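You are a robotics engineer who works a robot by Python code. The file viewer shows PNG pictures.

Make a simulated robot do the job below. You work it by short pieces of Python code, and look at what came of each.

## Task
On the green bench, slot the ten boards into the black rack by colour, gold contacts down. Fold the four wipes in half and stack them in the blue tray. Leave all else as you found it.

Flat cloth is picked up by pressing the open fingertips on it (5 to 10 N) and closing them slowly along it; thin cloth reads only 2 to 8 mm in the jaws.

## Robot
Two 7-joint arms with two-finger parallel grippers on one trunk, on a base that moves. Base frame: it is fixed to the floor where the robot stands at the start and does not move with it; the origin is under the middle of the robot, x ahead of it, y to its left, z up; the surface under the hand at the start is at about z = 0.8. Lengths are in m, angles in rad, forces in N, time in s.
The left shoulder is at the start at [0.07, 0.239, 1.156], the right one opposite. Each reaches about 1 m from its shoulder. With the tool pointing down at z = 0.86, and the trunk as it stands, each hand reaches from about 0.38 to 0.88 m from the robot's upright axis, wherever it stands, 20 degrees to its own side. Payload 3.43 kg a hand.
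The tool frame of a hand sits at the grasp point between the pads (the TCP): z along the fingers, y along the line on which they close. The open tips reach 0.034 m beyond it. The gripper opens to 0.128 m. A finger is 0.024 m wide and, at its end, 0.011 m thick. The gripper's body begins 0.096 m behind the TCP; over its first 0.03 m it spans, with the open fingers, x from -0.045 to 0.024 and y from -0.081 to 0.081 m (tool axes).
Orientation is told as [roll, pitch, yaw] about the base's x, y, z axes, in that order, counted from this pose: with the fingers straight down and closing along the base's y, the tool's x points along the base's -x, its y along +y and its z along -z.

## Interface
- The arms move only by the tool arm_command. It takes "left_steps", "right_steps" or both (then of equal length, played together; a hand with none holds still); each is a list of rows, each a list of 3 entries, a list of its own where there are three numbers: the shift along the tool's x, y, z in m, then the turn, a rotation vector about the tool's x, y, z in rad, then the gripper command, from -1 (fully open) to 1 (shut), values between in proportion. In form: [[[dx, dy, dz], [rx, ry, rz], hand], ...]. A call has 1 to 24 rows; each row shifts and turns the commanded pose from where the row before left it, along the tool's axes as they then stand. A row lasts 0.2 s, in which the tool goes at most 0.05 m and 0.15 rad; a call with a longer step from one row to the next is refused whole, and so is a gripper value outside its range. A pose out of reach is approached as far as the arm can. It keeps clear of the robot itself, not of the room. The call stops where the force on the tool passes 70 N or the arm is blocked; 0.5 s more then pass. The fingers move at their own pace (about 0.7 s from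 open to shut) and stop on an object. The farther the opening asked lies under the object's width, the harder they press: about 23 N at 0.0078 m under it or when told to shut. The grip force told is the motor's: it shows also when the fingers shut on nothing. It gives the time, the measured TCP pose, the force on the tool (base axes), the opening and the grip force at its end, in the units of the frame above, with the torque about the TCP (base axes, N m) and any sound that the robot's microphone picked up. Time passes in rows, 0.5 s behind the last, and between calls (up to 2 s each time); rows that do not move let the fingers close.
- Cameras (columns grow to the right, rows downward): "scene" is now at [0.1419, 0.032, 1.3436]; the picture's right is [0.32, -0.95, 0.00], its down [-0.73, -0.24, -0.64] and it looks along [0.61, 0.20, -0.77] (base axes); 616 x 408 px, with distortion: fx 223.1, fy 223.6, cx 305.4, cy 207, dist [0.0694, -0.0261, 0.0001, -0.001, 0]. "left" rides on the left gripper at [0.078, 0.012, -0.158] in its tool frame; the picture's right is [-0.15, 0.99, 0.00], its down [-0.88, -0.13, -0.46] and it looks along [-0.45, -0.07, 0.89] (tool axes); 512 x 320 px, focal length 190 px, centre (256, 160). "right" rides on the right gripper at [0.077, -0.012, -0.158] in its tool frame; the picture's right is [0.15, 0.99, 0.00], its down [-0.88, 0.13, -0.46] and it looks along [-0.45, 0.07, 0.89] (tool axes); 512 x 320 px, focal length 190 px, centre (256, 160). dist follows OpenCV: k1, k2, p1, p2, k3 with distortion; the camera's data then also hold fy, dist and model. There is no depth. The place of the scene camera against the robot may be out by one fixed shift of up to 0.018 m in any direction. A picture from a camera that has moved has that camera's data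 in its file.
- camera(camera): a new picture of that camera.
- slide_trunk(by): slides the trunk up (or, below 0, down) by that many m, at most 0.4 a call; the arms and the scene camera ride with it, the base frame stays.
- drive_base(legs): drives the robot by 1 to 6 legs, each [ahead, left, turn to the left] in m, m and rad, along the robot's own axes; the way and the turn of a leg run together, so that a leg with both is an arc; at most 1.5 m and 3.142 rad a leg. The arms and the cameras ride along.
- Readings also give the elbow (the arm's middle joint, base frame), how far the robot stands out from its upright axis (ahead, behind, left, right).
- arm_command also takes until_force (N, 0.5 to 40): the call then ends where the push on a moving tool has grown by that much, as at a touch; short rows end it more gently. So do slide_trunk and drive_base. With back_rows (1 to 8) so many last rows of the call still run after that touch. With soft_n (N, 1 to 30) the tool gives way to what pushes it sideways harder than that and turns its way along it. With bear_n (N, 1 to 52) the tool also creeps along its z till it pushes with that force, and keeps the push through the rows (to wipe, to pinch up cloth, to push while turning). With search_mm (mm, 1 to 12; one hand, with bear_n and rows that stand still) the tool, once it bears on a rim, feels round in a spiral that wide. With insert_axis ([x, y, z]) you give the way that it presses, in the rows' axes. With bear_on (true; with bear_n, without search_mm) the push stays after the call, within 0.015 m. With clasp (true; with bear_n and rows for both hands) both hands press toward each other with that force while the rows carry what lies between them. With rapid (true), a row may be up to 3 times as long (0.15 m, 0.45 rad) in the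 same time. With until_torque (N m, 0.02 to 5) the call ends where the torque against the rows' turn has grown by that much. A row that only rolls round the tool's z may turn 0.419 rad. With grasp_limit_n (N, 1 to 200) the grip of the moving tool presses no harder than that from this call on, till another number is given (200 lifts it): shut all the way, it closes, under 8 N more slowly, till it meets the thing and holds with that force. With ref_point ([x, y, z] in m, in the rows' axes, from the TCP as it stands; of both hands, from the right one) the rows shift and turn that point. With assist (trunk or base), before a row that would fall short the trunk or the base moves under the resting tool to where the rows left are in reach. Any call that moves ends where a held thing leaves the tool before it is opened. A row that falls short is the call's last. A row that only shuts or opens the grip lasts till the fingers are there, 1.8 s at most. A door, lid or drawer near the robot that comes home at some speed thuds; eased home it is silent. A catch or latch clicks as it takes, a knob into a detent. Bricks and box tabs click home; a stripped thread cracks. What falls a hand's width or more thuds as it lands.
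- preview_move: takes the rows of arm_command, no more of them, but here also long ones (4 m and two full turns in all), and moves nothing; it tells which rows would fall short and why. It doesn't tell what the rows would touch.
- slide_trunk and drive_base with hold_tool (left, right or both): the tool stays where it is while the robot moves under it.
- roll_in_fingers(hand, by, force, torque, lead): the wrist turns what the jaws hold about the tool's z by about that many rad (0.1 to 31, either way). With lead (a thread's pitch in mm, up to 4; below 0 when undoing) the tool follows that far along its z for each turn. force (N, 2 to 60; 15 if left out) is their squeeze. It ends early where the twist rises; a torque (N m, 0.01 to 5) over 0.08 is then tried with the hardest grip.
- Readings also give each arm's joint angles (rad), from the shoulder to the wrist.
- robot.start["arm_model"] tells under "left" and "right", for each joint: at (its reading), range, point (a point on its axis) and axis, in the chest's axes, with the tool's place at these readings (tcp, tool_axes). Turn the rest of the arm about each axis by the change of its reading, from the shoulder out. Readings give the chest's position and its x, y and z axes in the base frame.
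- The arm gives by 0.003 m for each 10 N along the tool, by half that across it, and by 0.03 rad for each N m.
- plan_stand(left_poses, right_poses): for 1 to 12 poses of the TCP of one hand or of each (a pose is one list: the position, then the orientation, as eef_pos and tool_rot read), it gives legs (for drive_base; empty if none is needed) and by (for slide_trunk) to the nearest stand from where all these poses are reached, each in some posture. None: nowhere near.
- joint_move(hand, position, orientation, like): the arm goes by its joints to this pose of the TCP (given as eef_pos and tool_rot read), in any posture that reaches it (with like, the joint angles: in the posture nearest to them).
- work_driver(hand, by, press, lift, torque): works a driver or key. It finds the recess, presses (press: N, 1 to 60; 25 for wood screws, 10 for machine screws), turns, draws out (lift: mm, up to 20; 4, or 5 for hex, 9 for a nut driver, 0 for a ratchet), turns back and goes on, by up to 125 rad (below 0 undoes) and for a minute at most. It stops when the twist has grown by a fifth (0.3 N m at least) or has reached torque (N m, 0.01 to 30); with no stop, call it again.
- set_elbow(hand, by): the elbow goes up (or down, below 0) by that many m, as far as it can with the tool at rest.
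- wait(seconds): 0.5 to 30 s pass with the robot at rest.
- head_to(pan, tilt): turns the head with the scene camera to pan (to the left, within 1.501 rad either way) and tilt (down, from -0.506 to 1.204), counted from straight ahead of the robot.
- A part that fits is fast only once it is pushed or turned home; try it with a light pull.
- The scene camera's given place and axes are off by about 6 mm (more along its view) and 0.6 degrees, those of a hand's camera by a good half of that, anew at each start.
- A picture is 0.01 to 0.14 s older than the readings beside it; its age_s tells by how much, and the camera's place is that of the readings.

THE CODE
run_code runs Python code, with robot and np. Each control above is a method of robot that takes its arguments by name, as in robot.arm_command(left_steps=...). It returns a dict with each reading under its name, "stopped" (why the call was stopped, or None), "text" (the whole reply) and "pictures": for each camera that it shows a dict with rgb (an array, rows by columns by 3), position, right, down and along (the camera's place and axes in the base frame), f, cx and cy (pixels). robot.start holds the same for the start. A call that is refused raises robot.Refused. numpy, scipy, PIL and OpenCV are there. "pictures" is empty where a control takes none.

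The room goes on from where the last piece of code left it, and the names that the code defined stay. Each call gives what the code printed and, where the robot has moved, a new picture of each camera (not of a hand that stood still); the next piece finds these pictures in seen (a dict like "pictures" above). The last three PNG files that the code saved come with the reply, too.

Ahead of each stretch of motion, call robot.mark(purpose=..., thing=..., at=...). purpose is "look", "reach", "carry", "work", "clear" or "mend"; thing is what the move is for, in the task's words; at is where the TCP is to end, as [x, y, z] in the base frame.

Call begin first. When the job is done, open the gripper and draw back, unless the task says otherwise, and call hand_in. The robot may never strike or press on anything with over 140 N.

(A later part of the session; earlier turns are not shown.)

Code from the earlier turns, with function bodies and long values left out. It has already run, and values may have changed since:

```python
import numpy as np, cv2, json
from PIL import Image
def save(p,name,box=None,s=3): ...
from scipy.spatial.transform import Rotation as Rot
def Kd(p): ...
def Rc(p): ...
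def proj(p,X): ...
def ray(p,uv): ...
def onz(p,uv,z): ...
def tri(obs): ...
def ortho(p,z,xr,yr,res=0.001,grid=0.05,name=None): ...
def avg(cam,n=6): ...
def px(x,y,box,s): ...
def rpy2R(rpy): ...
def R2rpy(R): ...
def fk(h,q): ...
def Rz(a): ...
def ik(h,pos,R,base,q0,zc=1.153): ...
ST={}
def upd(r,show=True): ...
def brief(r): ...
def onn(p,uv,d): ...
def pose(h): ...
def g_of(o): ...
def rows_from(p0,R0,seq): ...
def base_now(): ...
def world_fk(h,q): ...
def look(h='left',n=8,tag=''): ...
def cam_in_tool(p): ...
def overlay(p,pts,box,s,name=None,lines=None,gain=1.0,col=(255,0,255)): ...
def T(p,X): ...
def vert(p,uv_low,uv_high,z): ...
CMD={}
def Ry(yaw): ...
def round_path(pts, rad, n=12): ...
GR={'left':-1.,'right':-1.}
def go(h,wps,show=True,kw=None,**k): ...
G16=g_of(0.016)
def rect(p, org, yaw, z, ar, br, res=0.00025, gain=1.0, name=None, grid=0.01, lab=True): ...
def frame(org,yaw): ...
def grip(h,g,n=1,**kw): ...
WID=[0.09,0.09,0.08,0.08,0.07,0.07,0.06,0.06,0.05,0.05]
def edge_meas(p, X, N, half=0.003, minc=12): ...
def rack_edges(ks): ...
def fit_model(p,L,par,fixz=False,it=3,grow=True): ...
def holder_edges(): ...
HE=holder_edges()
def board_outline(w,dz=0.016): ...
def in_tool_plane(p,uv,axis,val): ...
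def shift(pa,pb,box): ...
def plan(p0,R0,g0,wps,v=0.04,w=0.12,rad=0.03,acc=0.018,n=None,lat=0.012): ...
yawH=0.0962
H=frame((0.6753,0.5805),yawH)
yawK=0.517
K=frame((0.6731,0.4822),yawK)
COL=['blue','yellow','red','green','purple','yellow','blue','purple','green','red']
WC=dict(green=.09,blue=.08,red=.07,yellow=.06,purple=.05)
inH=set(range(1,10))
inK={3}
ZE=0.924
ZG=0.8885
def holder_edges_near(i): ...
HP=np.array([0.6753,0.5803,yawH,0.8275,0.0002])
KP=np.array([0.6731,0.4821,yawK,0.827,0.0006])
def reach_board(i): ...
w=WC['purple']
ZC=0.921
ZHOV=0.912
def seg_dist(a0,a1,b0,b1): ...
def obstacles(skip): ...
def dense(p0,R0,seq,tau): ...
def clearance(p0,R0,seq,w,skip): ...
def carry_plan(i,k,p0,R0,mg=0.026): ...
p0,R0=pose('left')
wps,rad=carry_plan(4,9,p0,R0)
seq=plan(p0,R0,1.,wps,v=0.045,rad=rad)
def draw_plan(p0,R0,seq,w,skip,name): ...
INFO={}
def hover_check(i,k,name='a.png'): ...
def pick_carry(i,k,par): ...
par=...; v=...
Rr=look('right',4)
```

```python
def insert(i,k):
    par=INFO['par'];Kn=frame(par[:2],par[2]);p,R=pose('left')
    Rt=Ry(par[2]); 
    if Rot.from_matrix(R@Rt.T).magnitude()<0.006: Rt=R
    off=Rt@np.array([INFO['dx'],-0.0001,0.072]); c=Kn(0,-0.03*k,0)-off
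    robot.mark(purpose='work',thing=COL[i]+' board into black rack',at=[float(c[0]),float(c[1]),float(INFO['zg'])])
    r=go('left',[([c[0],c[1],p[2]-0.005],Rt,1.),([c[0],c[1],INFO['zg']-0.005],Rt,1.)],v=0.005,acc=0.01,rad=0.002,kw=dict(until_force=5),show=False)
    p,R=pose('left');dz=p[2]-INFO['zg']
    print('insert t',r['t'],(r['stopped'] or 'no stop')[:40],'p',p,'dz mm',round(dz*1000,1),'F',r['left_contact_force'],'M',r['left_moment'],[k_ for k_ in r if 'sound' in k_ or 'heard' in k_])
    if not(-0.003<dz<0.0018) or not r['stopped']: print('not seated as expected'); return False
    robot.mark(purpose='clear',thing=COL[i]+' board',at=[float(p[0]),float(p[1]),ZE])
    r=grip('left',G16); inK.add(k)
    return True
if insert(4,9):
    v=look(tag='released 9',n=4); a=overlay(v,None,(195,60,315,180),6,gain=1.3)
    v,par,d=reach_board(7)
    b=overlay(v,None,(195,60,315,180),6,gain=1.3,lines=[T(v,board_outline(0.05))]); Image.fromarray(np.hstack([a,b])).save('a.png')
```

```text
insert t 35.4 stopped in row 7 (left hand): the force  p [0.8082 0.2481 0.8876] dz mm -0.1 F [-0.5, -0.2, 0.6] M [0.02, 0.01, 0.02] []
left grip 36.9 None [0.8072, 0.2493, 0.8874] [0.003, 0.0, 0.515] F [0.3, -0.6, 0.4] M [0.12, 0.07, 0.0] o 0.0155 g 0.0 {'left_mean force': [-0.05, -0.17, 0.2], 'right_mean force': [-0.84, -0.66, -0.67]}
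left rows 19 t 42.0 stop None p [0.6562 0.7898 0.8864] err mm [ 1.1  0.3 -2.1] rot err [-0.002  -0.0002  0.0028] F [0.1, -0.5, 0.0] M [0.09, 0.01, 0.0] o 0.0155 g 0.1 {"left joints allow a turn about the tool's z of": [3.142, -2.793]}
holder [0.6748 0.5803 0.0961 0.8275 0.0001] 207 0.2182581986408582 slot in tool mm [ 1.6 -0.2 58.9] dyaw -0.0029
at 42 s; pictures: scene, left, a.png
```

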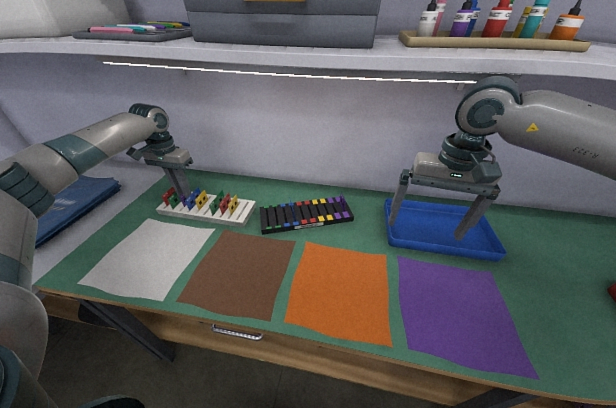

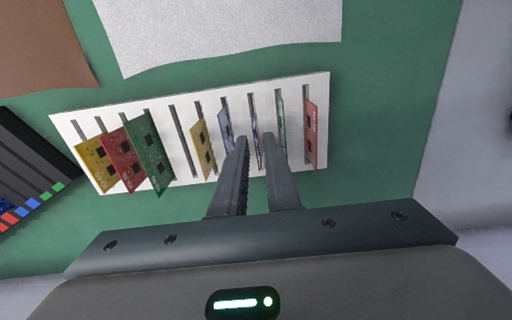

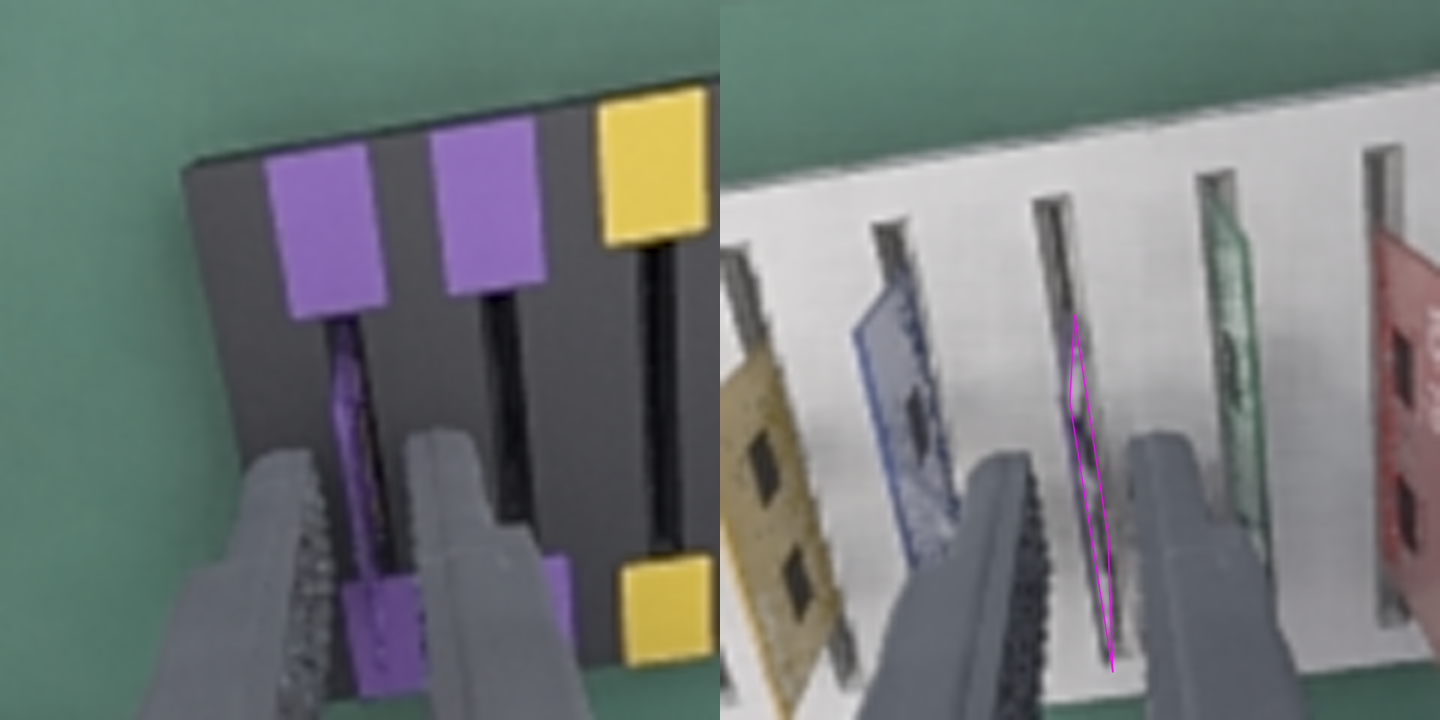

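```python
def start_pose(h):
    p,R=pose(h)
    if h in CMD and np.linalg.norm(CMD[h][0]-p)<0.005 and Rot.from_matrix(CMD[h][1].T@R).magnitude()<0.02: return CMD[h]
    return p,R
def blend(h,gp=0.6,gr=0.4):
    p,R=pose(h);pc,Rc_=start_pose(h)
    CMD[h]=(pc+gp*(p-pc),Rc_@Rot.from_rotvec(gr*Rot.from_matrix(Rc_.T@R).as_rotvec()).as_matrix())
def extras(r): return {k:v for k,v in r.items() if k not in robot.start and 'joints allow' not in k and 'stopped in' not in k}
def go(h,wps,show=True,kw=None,**k):
    p0,R0=start_pose(h); seq=plan(p0,R0,GR[h],wps,**k); rows=rows_from(p0,R0,seq)
    if len(rows)>24: print('long path',len(rows))
    for i in range(0,len(rows),24):
        r=upd(robot.arm_command(**{h+'_steps':rows[i:i+24]},**(kw or {})),False)
        if r['stopped']: break
    GR[h]=rows[-1][2]; p,R=pose(h)
    if r['stopped']:
        X=np.array([p0]+[s[0] for s in seq]);t=np.linspace(0,len(X)-1,40*len(X));X=np.stack([np.interp(t,np.arange(len(X)),X[:,j]) for j in range(3)],1)
        j=np.argmin(np.linalg.norm(X-p,axis=1));CMD[h]=(X[j],seq[min(int(t[j]),len(seq)-1)][1])
    else: CMD[h]=(seq[-1][0],seq[-1][1])
    if show: print(h,'rows',len(rows),'t',r['t'],'stop',r['stopped'],'p',p,'err mm',((p-seq[-1][0])*1000).round(1),'rot err',Rot.from_matrix(R@seq[-1][1].T).as_rotvec().round(4),'F',r[h+'_contact_force'],'o',r[h+'_opening'],'g',r[h+'_grasp_force'],extras(r))
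    return r
def grip(h,g,n=1,**kw):
    r=upd(robot.arm_command(**{h+'_steps':[[[0,0,0],[0,0,0],float(g)]]*n},**kw),False); GR[h]=g; blend(h)
    print(h,'grip',r['t'],r['stopped'],r[h+'_eef_pos'],r[h+'_tool_rot'],'F',r[h+'_contact_force'],'o',r[h+'_opening'],'g',r[h+'_grasp_force'],{k:v for k,v in extras(r).items() if 'mean force' not in k})
    return r
def pick_carry(i,k,par):
    r=grip('left',1.0)
    p,R=pose('left');p0,R0=start_pose('left')
    c=frame(par[:2],par[2])(0,0.03*i,0.8275); d=R.T@(c-p)
    INFO.update(zg=p[2],dx=d[0]+0.0002,i=i,k=k)
    if r['stopped'] or not(0.0003<r['left_opening']<0.003): print('grip odd'); return False
    wps,rad=carry_plan(i,k,p0,R0)
    vv=0.045
    seq=plan(p0,R0,1.,wps,v=vv,rad=rad)
    if len(seq)>24: vv=0.0495;seq=plan(p0,R0,1.,wps,v=vv,rad=rad)
    cl=clearance(p0,R0,seq,WC[COL[i]],i); print('clear',cl)
    if min(cl[0],cl[2])<0.012: print('too tight'); return False
    robot.mark(purpose='carry',thing=COL[i]+' board',at=[float(x) for x in K(0,-0.03*k,ZG)])
    r=go('left',wps,v=vv,rad=rad); inH.discard(i)
    return not r['stopped']
def insert(i,k):
    par=INFO['par'];Kn=frame(par[:2],par[2]);p,R=start_pose('left')
    Rt=Ry(par[2])
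    off=Rt@np.array([INFO['dx'],-0.0001,0.072]); c=Kn(0,-0.03*k,0)-off
    robot.mark(purpose='work',thing=COL[i]+' board into black rack',at=[float(c[0]),float(c[1]),float(INFO['zg'])])
    r=go('left',[([c[0],c[1],p[2]-0.005],Rt,1.),([c[0],c[1],INFO['zg']-0.005],Rt,1.)],v=0.005,acc=0.01,rad=0.002,kw=dict(until_force=5),show=False)
    p,R=pose('left');dz=p[2]-INFO['zg']
    print('insert t',r['t'],(r['stopped'] or 'no stop')[:40],'p',p,'aim',c[:2],'dz mm',round(dz*1000,1),'F',r['left_contact_force'],'M',r['left_moment'],extras(r))
    if not(-0.003<dz<0.0018) or not r['stopped']: print('not seated as expected'); return False
    robot.mark(purpose='clear',thing=COL[i]+' board',at=[float(p[0]),float(p[1]),ZE])
    r=grip('left',G16); inK.add(k)
    return True
CMD['left']=(H(0,0.21,ZG),Ry(yawH))
if pick_carry(7,8,par): v,par,d=hover_check(7,8)
```

```text
left grip 42.6 None [0.6555, 0.79, 0.8862] [-0.003, 0.0, 0.099] F [0.4, -0.4, 0.4] o 0.0007 g 22.8 {}
clear [0.0258 0.0001 0.0209 0.0003]
left rows 22 t 48.2 stop None p [0.7908 0.2732 0.9125] err mm [-0.9 -0.4  0.5] rot err [-0.0044 -0.0025 -0.006 ] F [0.0, 0.2, -0.4] o 0.0007 g 22.5 {}
rack [0.6737 0.4826 0.5168 0.827  0.0007] 281 0.19 slot in tool mm [-1.7  0.3 85.5] dyaw 0.0058
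at 48 s; pictures: scene, left, a.png
```

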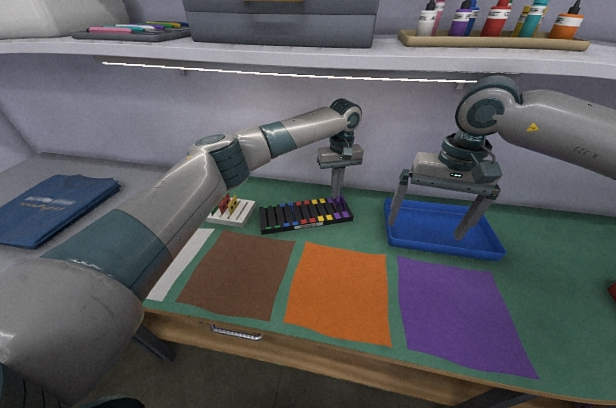

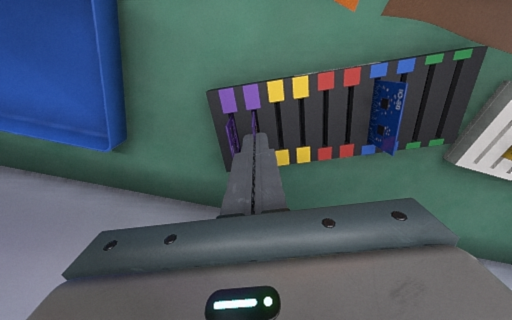

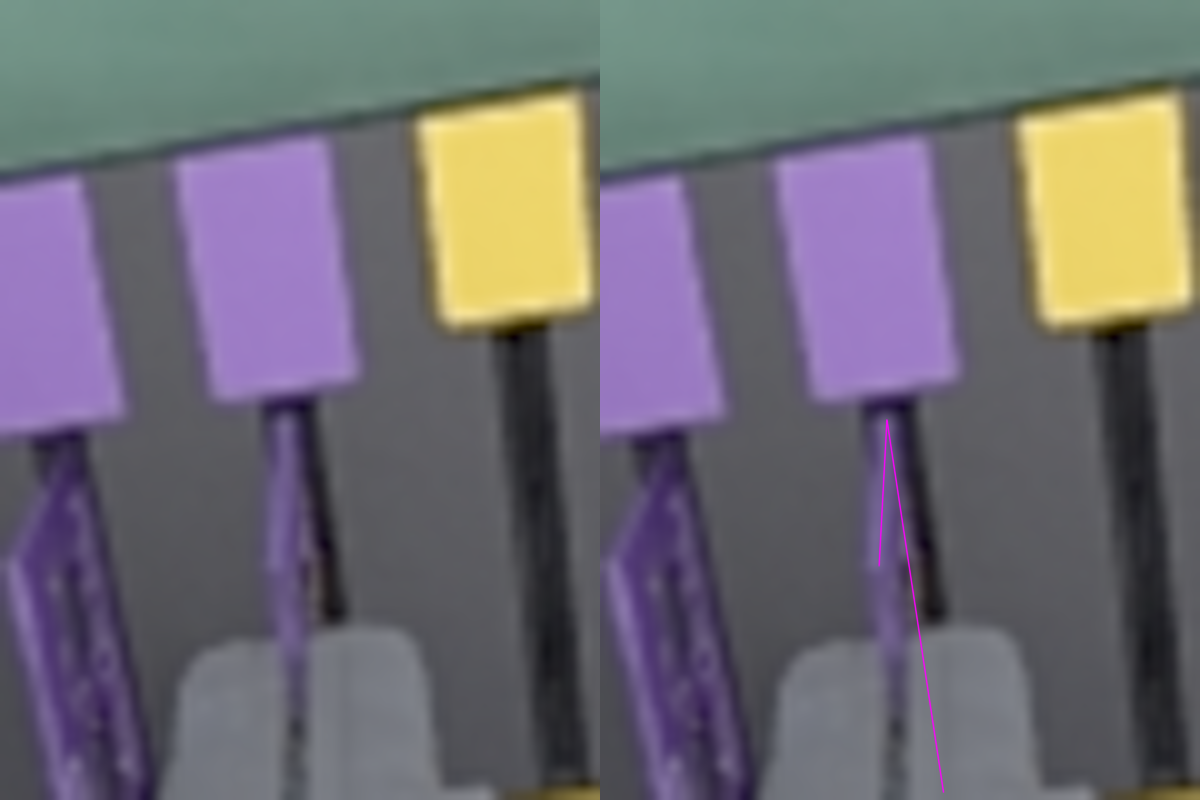

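```python
def cycle(i,k,ni,nk):
    if not insert(i,k): return
    v=look(tag='released %d'%k,n=3); a=overlay(v,None,(175,60,335,180),4,gain=1.3)
    v,par,d=reach_board(ni)
    b=overlay(v,None,(175,60,335,180),4,gain=1.3,lines=[T(v,board_outline(WC[COL[ni]]))]); Image.fromarray(np.hstack([a,b])).save('b.png')
    if ST['stopped'] or abs(d[1])>0.0013 or abs(d[0])>0.004 or np.linalg.norm(par[:2]-HP[:2])>0.003: print('check before gripping'); INFO['hpar']=par; return
    if pick_carry(ni,nk,par): hover_check(ni,nk)
cycle(7,8,1,7)
```

```text
insert t 50.4 stopped in row 7 (left hand): the force  p [0.7928 0.2746 0.8862] aim [0.7932 0.2745] dz mm 0.0 F [-0.3, -0.2, 1.0] M [-0.04, -0.05, 0.02] {}
left grip 51.0 None [0.7931, 0.274, 0.8859] [-0.003, 0.0, 0.511] F [-0.1, -0.1, 0.1] o 0.0155 g 0.0 {}
left rows 15 t 55.1 stop None p [0.6719 0.6104 0.888 ] err mm [-0.5  0.  -0.5] rot err [-0.0048 -0.0025  0.0018] F [0.1, 0.1, 0.8] o 0.0155 g 0.0 {}
holder [0.6754 0.5803 0.0953 0.8275 0.0001] 184 0.18764485188298308 slot in tool mm [-0.5  0.  60.5] dyaw -0.0027
left grip 55.6 None [0.6725, 0.6099, 0.8885] [0.003, 0.002, 0.098] F [-0.1, 0.7, 0.2] o 0.0007 g 23.3 {}
clear [0.0245 0.0001 0.0182 0.0004]
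left rows 15 t 59.8 stop None p [0.776  0.2993 0.9124] err mm [-0.9 -0.3  0.4] rot err [ 0.001  -0.0017 -0.002 ] F [-0.2, -0.3, -0.4] o 0.0007 g 22.6 {}
rack [0.6734 0.4824 0.517  0.827  0.0007] 301 0.19 slot in tool mm [-1.1 -0.1 85.4] dyaw 0.002
at 60 s; pictures: scene, left, b.png, a.png
```

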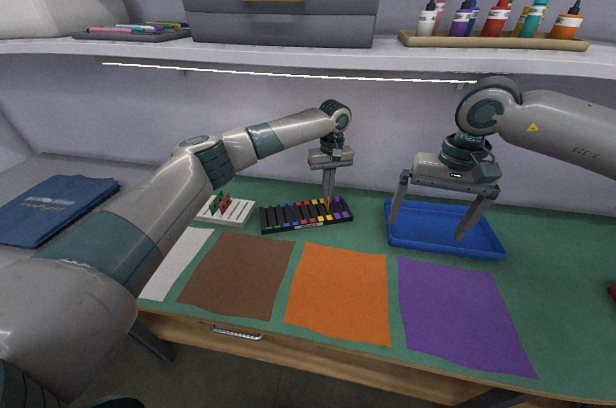

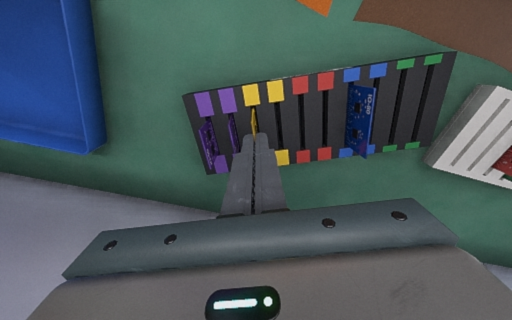

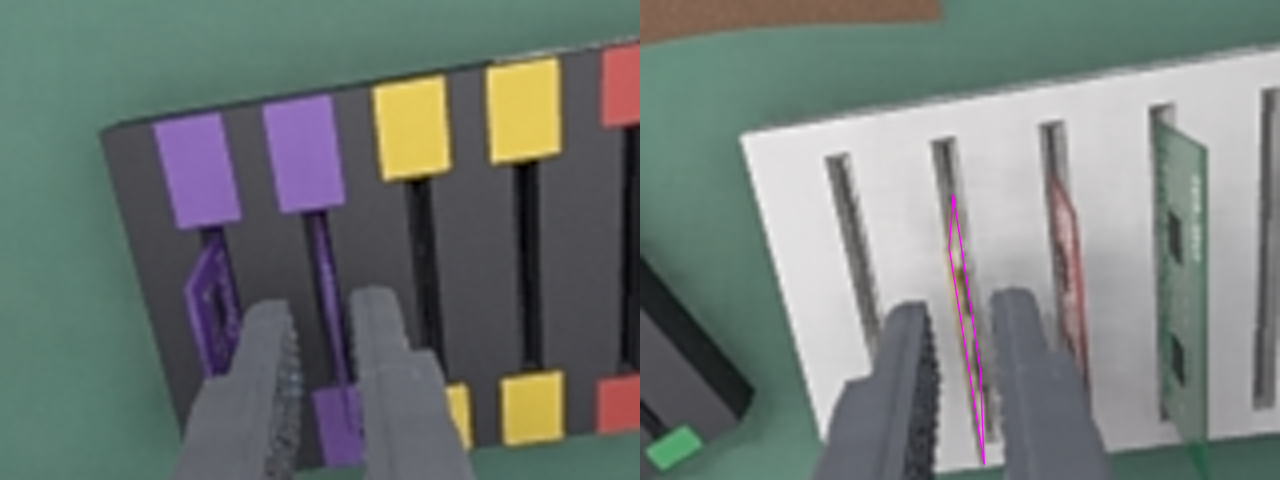

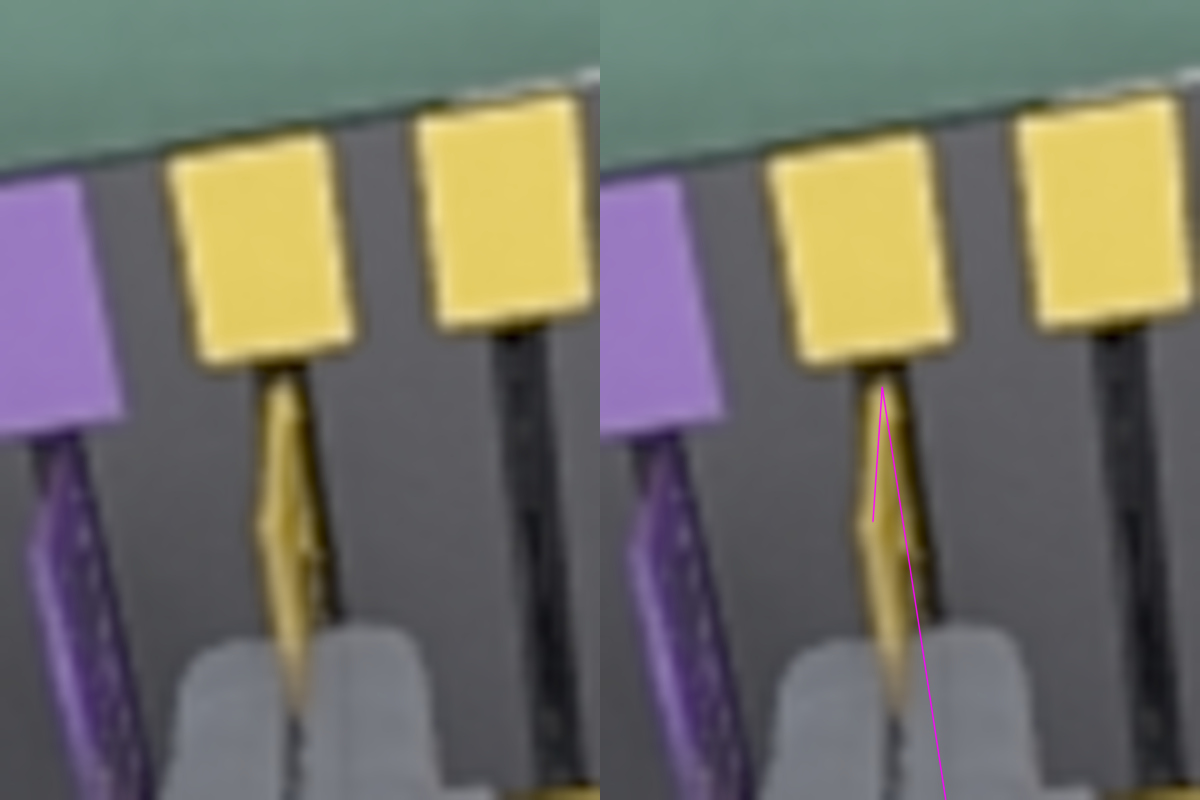

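```python
Rr=look('right',4); _=overlay(Rr,None,(320,130,480,250),6,'c.png',gain=1.2)
cycle(1,7,5,6)
```

```text
insert t 61.8 stopped in row 6 (left hand): the force  p [0.7759 0.3    0.8883] aim [0.7771 0.2999] dz mm -0.2 F [0.6, -1.1, 0.8] M [-0.07, 0.05, 0.06] {}
left grip 62.3 None [0.7758, 0.3009, 0.8879] [0.0, 0.0, 0.515] F [-0.3, -0.2, 0.2] o 0.0155 g 0.1 {}
left rows 17 t 67.0 stop None p [0.6602 0.7292 0.8879] err mm [-0.7 -0.6 -0.6] rot err [-0.0015 -0.0052  0.0028] F [0.1, 0.3, 0.1] o 0.0155 g 0.1 {}
holder [0.6748 0.5803 0.0955 0.8275 0.0001] 244 0.23087619106629592 slot in tool mm [-0.1  0.5 60.4] dyaw -0.0035
left grip 67.6 None [0.6604, 0.7299, 0.8883] [-0.002, -0.003, 0.099] F [-0.2, 0.4, 0.1] o 0.0007 g 23.3 {}
clear [0.0251 0.0002 0.0211 0.0003]
left rows 21 t 73.0 stop None p [0.7617 0.3252 0.912 ] err mm [-0.4 -0.5  0. ] rot err [-0.0034 -0.0042 -0.    ] F [0.2, 0.1, -0.2] o 0.0007 g 23.1 {}
rack [0.6735 0.4825 0.5159 0.827  0.0007] 314 0.18 slot in tool mm [-0.7  0.7 85. ] dyaw -0.0011
at 73 s; pictures: scene, left, c.png, b.png, a.png
```

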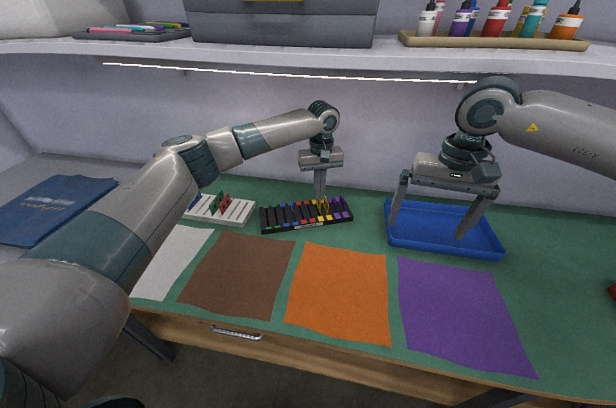

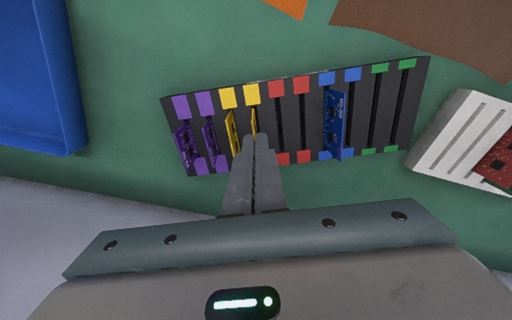

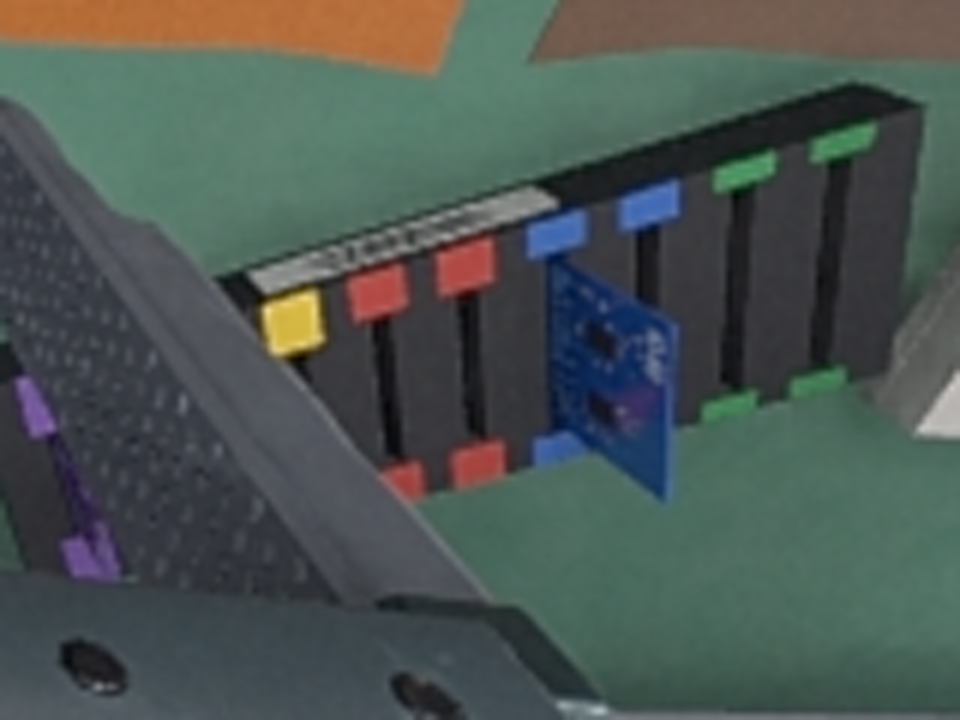

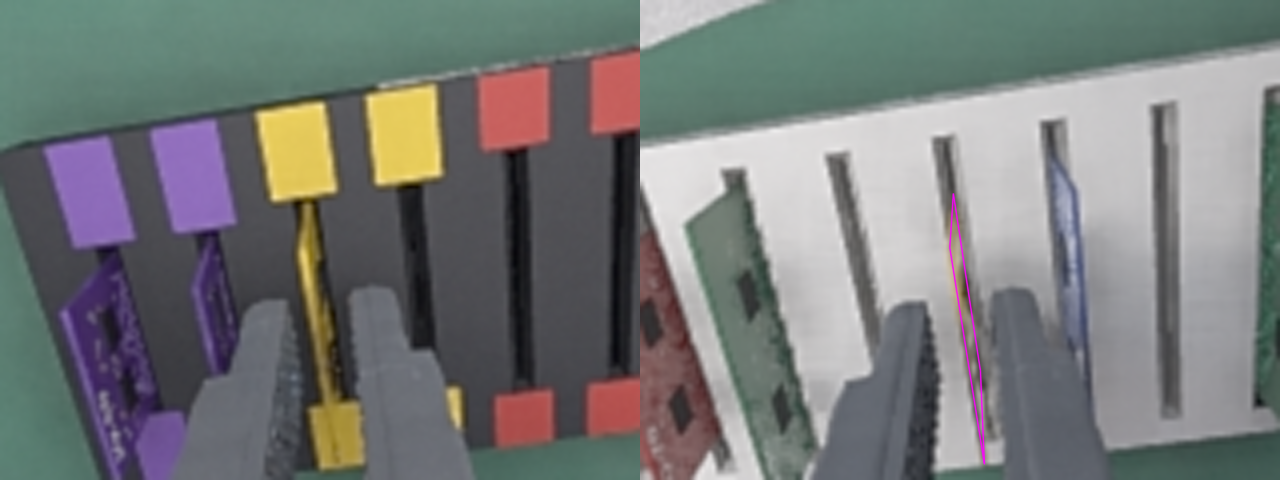

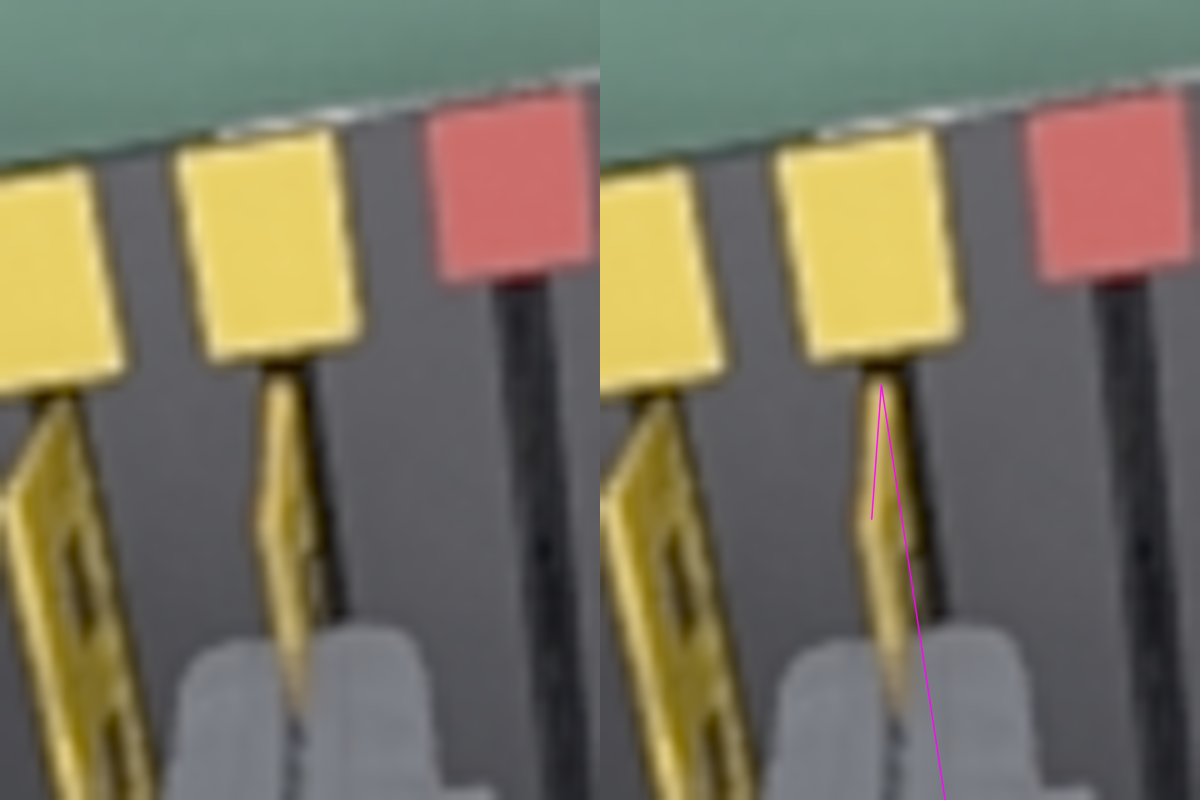

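```python
cycle(5,6,2,5)
Rr=look('right',4); _=overlay(Rr,None,(320,130,480,250),5,'c.png',gain=1.2)
```

```text
insert t 74.9 stopped in row 6 (left hand): the force  p [0.7631 0.3258 0.8881] aim [0.7625 0.3261] dz mm -0.2 F [-0.4, 0.9, 1.5] M [0.05, 0.09, 0.04] {}
left grip 75.5 None [0.7624, 0.3249, 0.8879] [0.0, -0.002, 0.517] F [0.9, 0.7, 0.3] o 0.0155 g 0.0 {}
left rows 14 t 79.4 stop None p [0.6695 0.6406 0.8881] err mm [-0.   0.4 -0.4] rot err [0.002  0.0002 0.0018] F [-0.1, 0.0, 0.4] o 0.0155 g 0.0 {}
holder [0.6753 0.5803 0.0955 0.8275 0.    ] 210 0.19098876341186838 slot in tool mm [ 0.  -0.7 60.6] dyaw -0.0025
left grip 79.9 None [0.6699, 0.6403, 0.8886] [0.0, 0.002, 0.098] F [-0.2, 0.0, 0.1] o 0.0007 g 23.1 {}
clear [0.0243 0.0002 0.0191 0.0003]
left rows 16 t 84.3 stop None p [0.7466 0.352  0.9122] err mm [-0.6  0.2  0.2] rot err [ 0.0027 -0.0008 -0.007 ] F [-0.1, -1.0, 0.0] o 0.0007 g 22.7 {}
rack [0.6733 0.4824 0.5168 0.827  0.0007] 337 0.19 slot in tool mm [-0.6 -0.6 85.2] dyaw 0.0068
at 84 s; pictures: scene, left, b.png, a.png, c.png
```

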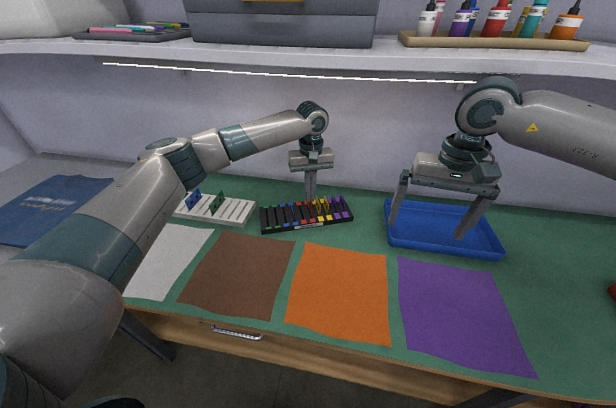

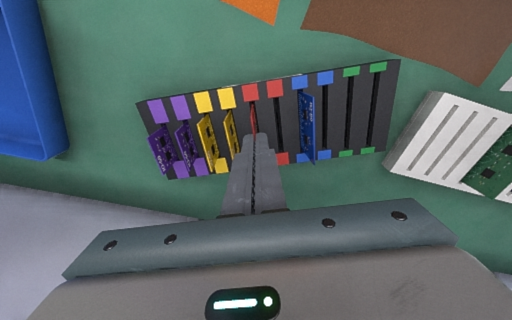

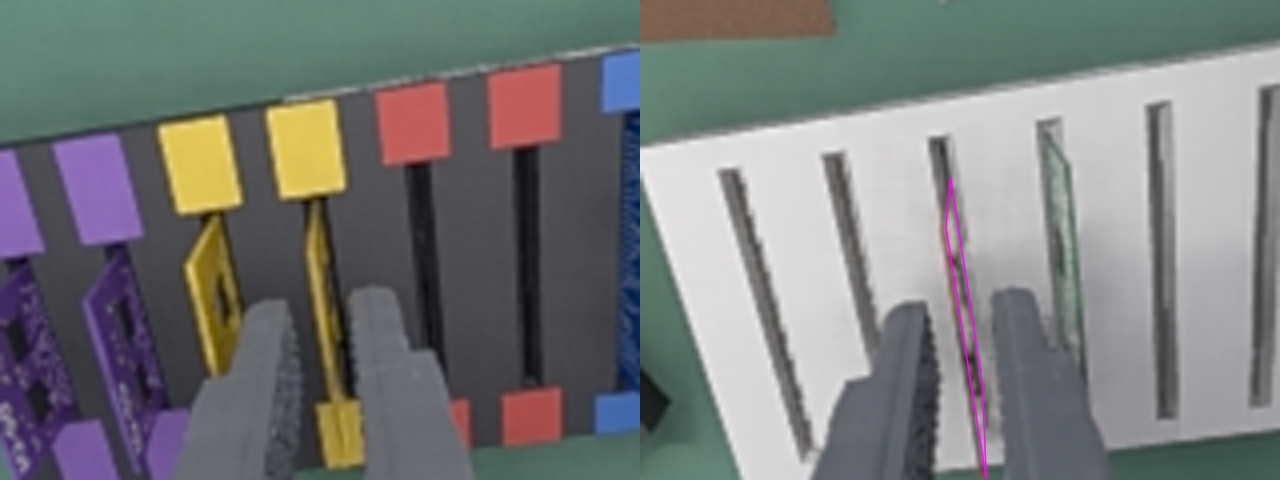

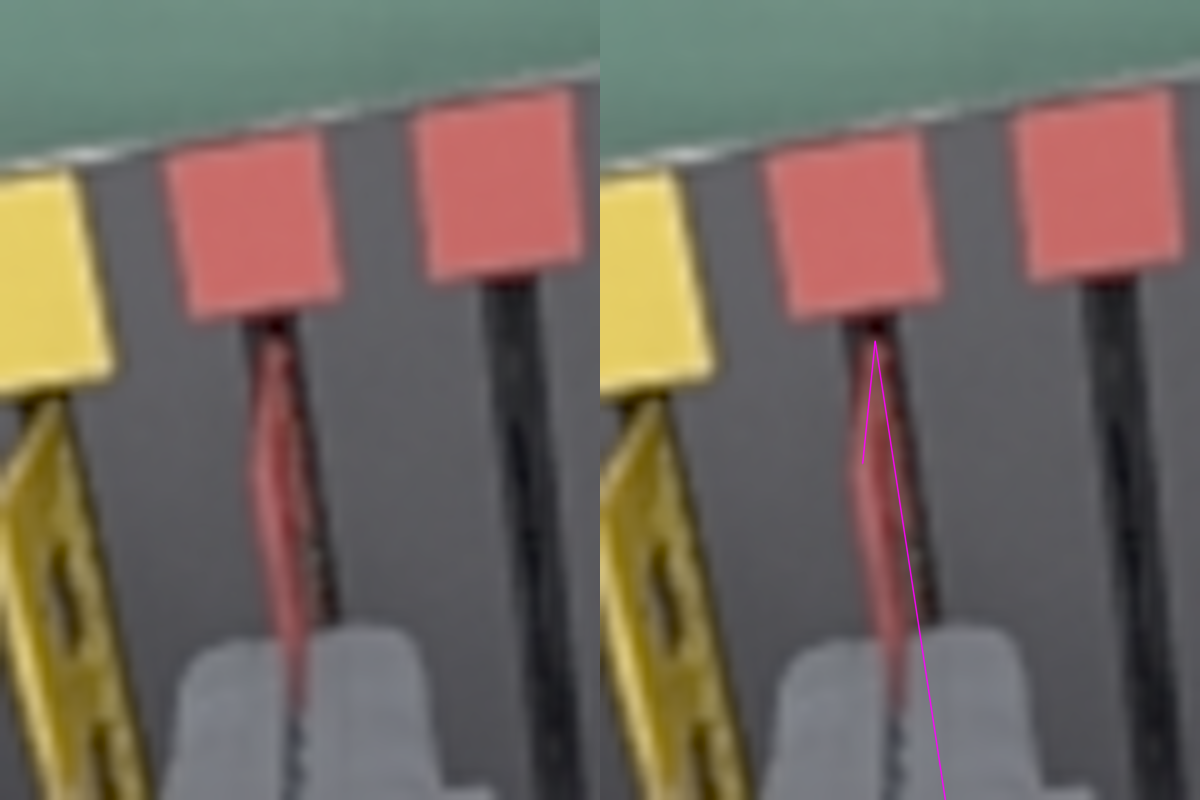

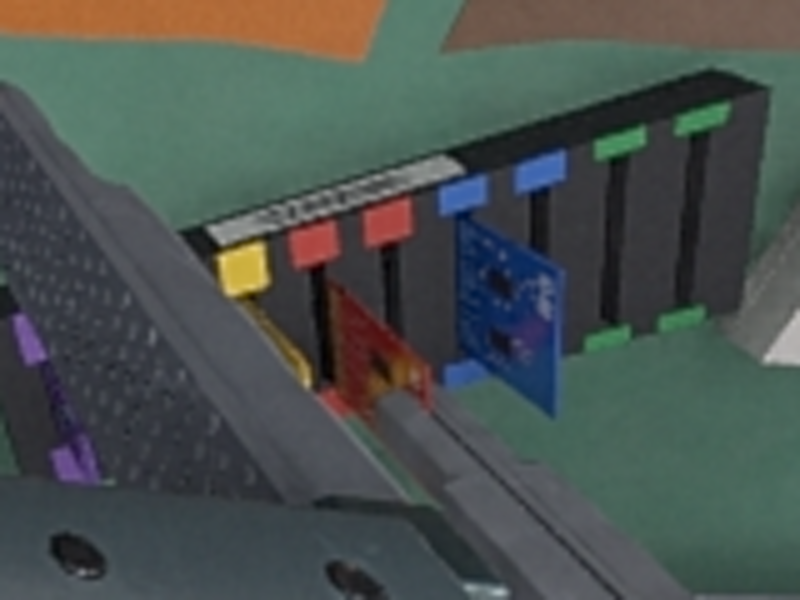

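```python
cycle(2,5,9,4)
Rr=look('right',4); _=overlay(Rr,None,(320,130,480,250),5,'c.png',gain=1.2)
```

```text
insert t 86.2 stopped in row 6 (left hand): the force  p [0.7473 0.352  0.8883] aim [0.7478 0.3523] dz mm -0.3 F [-0.2, -0.3, 1.1] M [0.05, 0.01, 0.02] {}
left grip 86.7 None [0.7472, 0.3528, 0.8881] [0.002, 0.002, 0.51] F [0.3, -0.3, 0.5] o 0.0155 g 0.0 {}
left rows 18 t 91.6 stop None p [0.6479 0.849  0.8878] err mm [-1.5 -0.3 -0.7] rot err [-0.002  -0.0002 -0.0002] F [-0.1, 0.0, 0.5] o 0.0155 g 0.1 {}
holder [0.6745 0.5808 0.0961 0.8275 0.0001] 152 0.17453639451948771 slot in tool mm [-0.8  0.6 60.3] dyaw 0.0001
left grip 92.2 None [0.6487, 0.8491, 0.888] [-0.002, 0.002, 0.096] F [-0.4, 0.5, 0.4] o 0.0007 g 22.9 {}
clear [0.0232 0.0001 0.0171 0.0004]
left rows 23 t 98.0 stop None p [0.7327 0.377  0.9126] err mm [ 0.3 -0.9  0.6] rot err [ 0.0027 -0.0008  0.    ] F [-0.2, -0.2, 0.0] o 0.0007 g 23.6 {}
rack [0.6734 0.4821 0.5171 0.827  0.0007] 326 0.16 slot in tool mm [-0.2  0.6 85.6] dyaw 0.0001
at 98 s; pictures: scene, left, b.png, a.png, c.png
```

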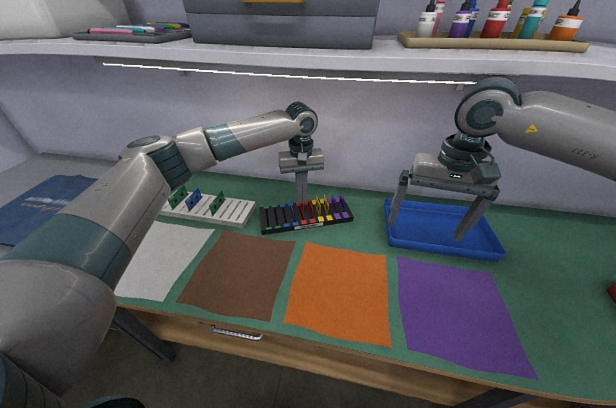

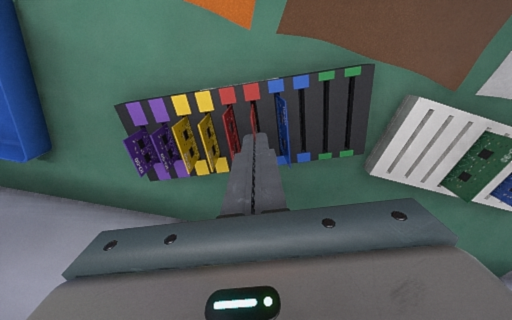

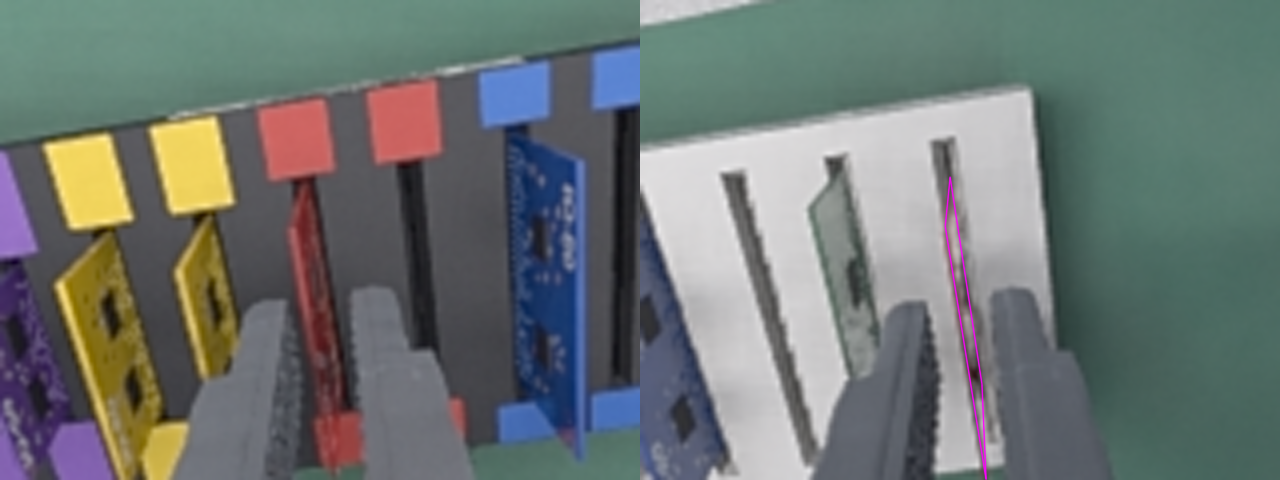

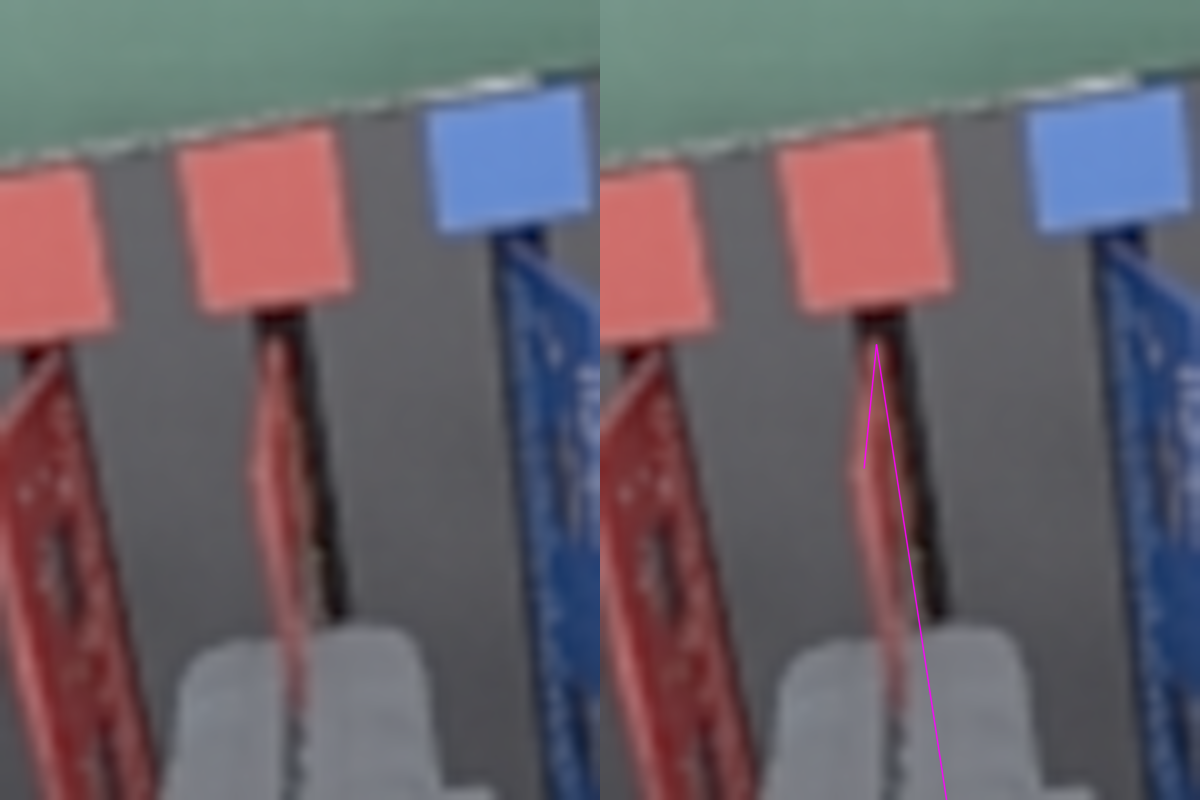

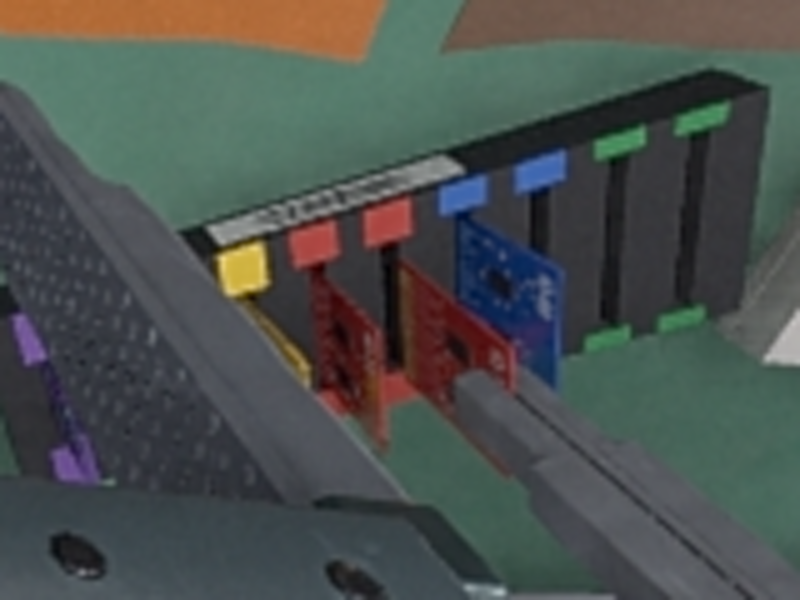

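```python
cycle(9,4,6,2)
Rr=look('right',4); _=overlay(Rr,None,(340,130,500,250),5,'c.png',gain=1.2)
```

```text
insert t 99.9 stopped in row 6 (left hand): the force  p [0.7331 0.3778 0.8879] aim [0.7327 0.378 ] dz mm -0.1 F [-0.1, 0.3, 1.0] M [0.0, 0.08, 0.03] {}
left grip 100.4 None [0.7334, 0.3777, 0.8876] [0.004, 0.002, 0.517] F [0.1, 0.3, 0.2] o 0.0155 g 0.0 {}
left rows 16 t 105.0 stop None p [0.6577 0.7589 0.8874] err mm [-0.3 -0.8 -1.1] rot err [ 0.0007 -0.007   0.0028] F [0.1, 0.1, 0.4] o 0.0155 g 0.2 {}
holder [0.6748 0.5803 0.0959 0.8275 0.0001] 237 0.2016813307551154 slot in tool mm [ 0.5  0.6 59.9] dyaw -0.0031
left grip 105.5 None [0.6569, 0.7594, 0.8878] [-0.002, -0.005, 0.1] F [0.0, 0.0, 0.3] o 0.0007 g 22.1 {}
clear [0.0227 0.0002 0.0198 0.0003]
left rows 18 t 110.3 stop None p [0.7025 0.4302 0.9121] err mm [-0.3  0.2  0.1] rot err [-0.0059 -0.0079 -0.002 ] F [-0.6, -0.7, 0.2] o 0.0007 g 22.7 {}
rack [0.6731 0.4821 0.5159 0.827  0.0007] 227 0.15 slot in tool mm [ 0.3  0.4 85.1] dyaw 0.0009
at 110 s; pictures: scene, left, b.png, a.png, c.png
```

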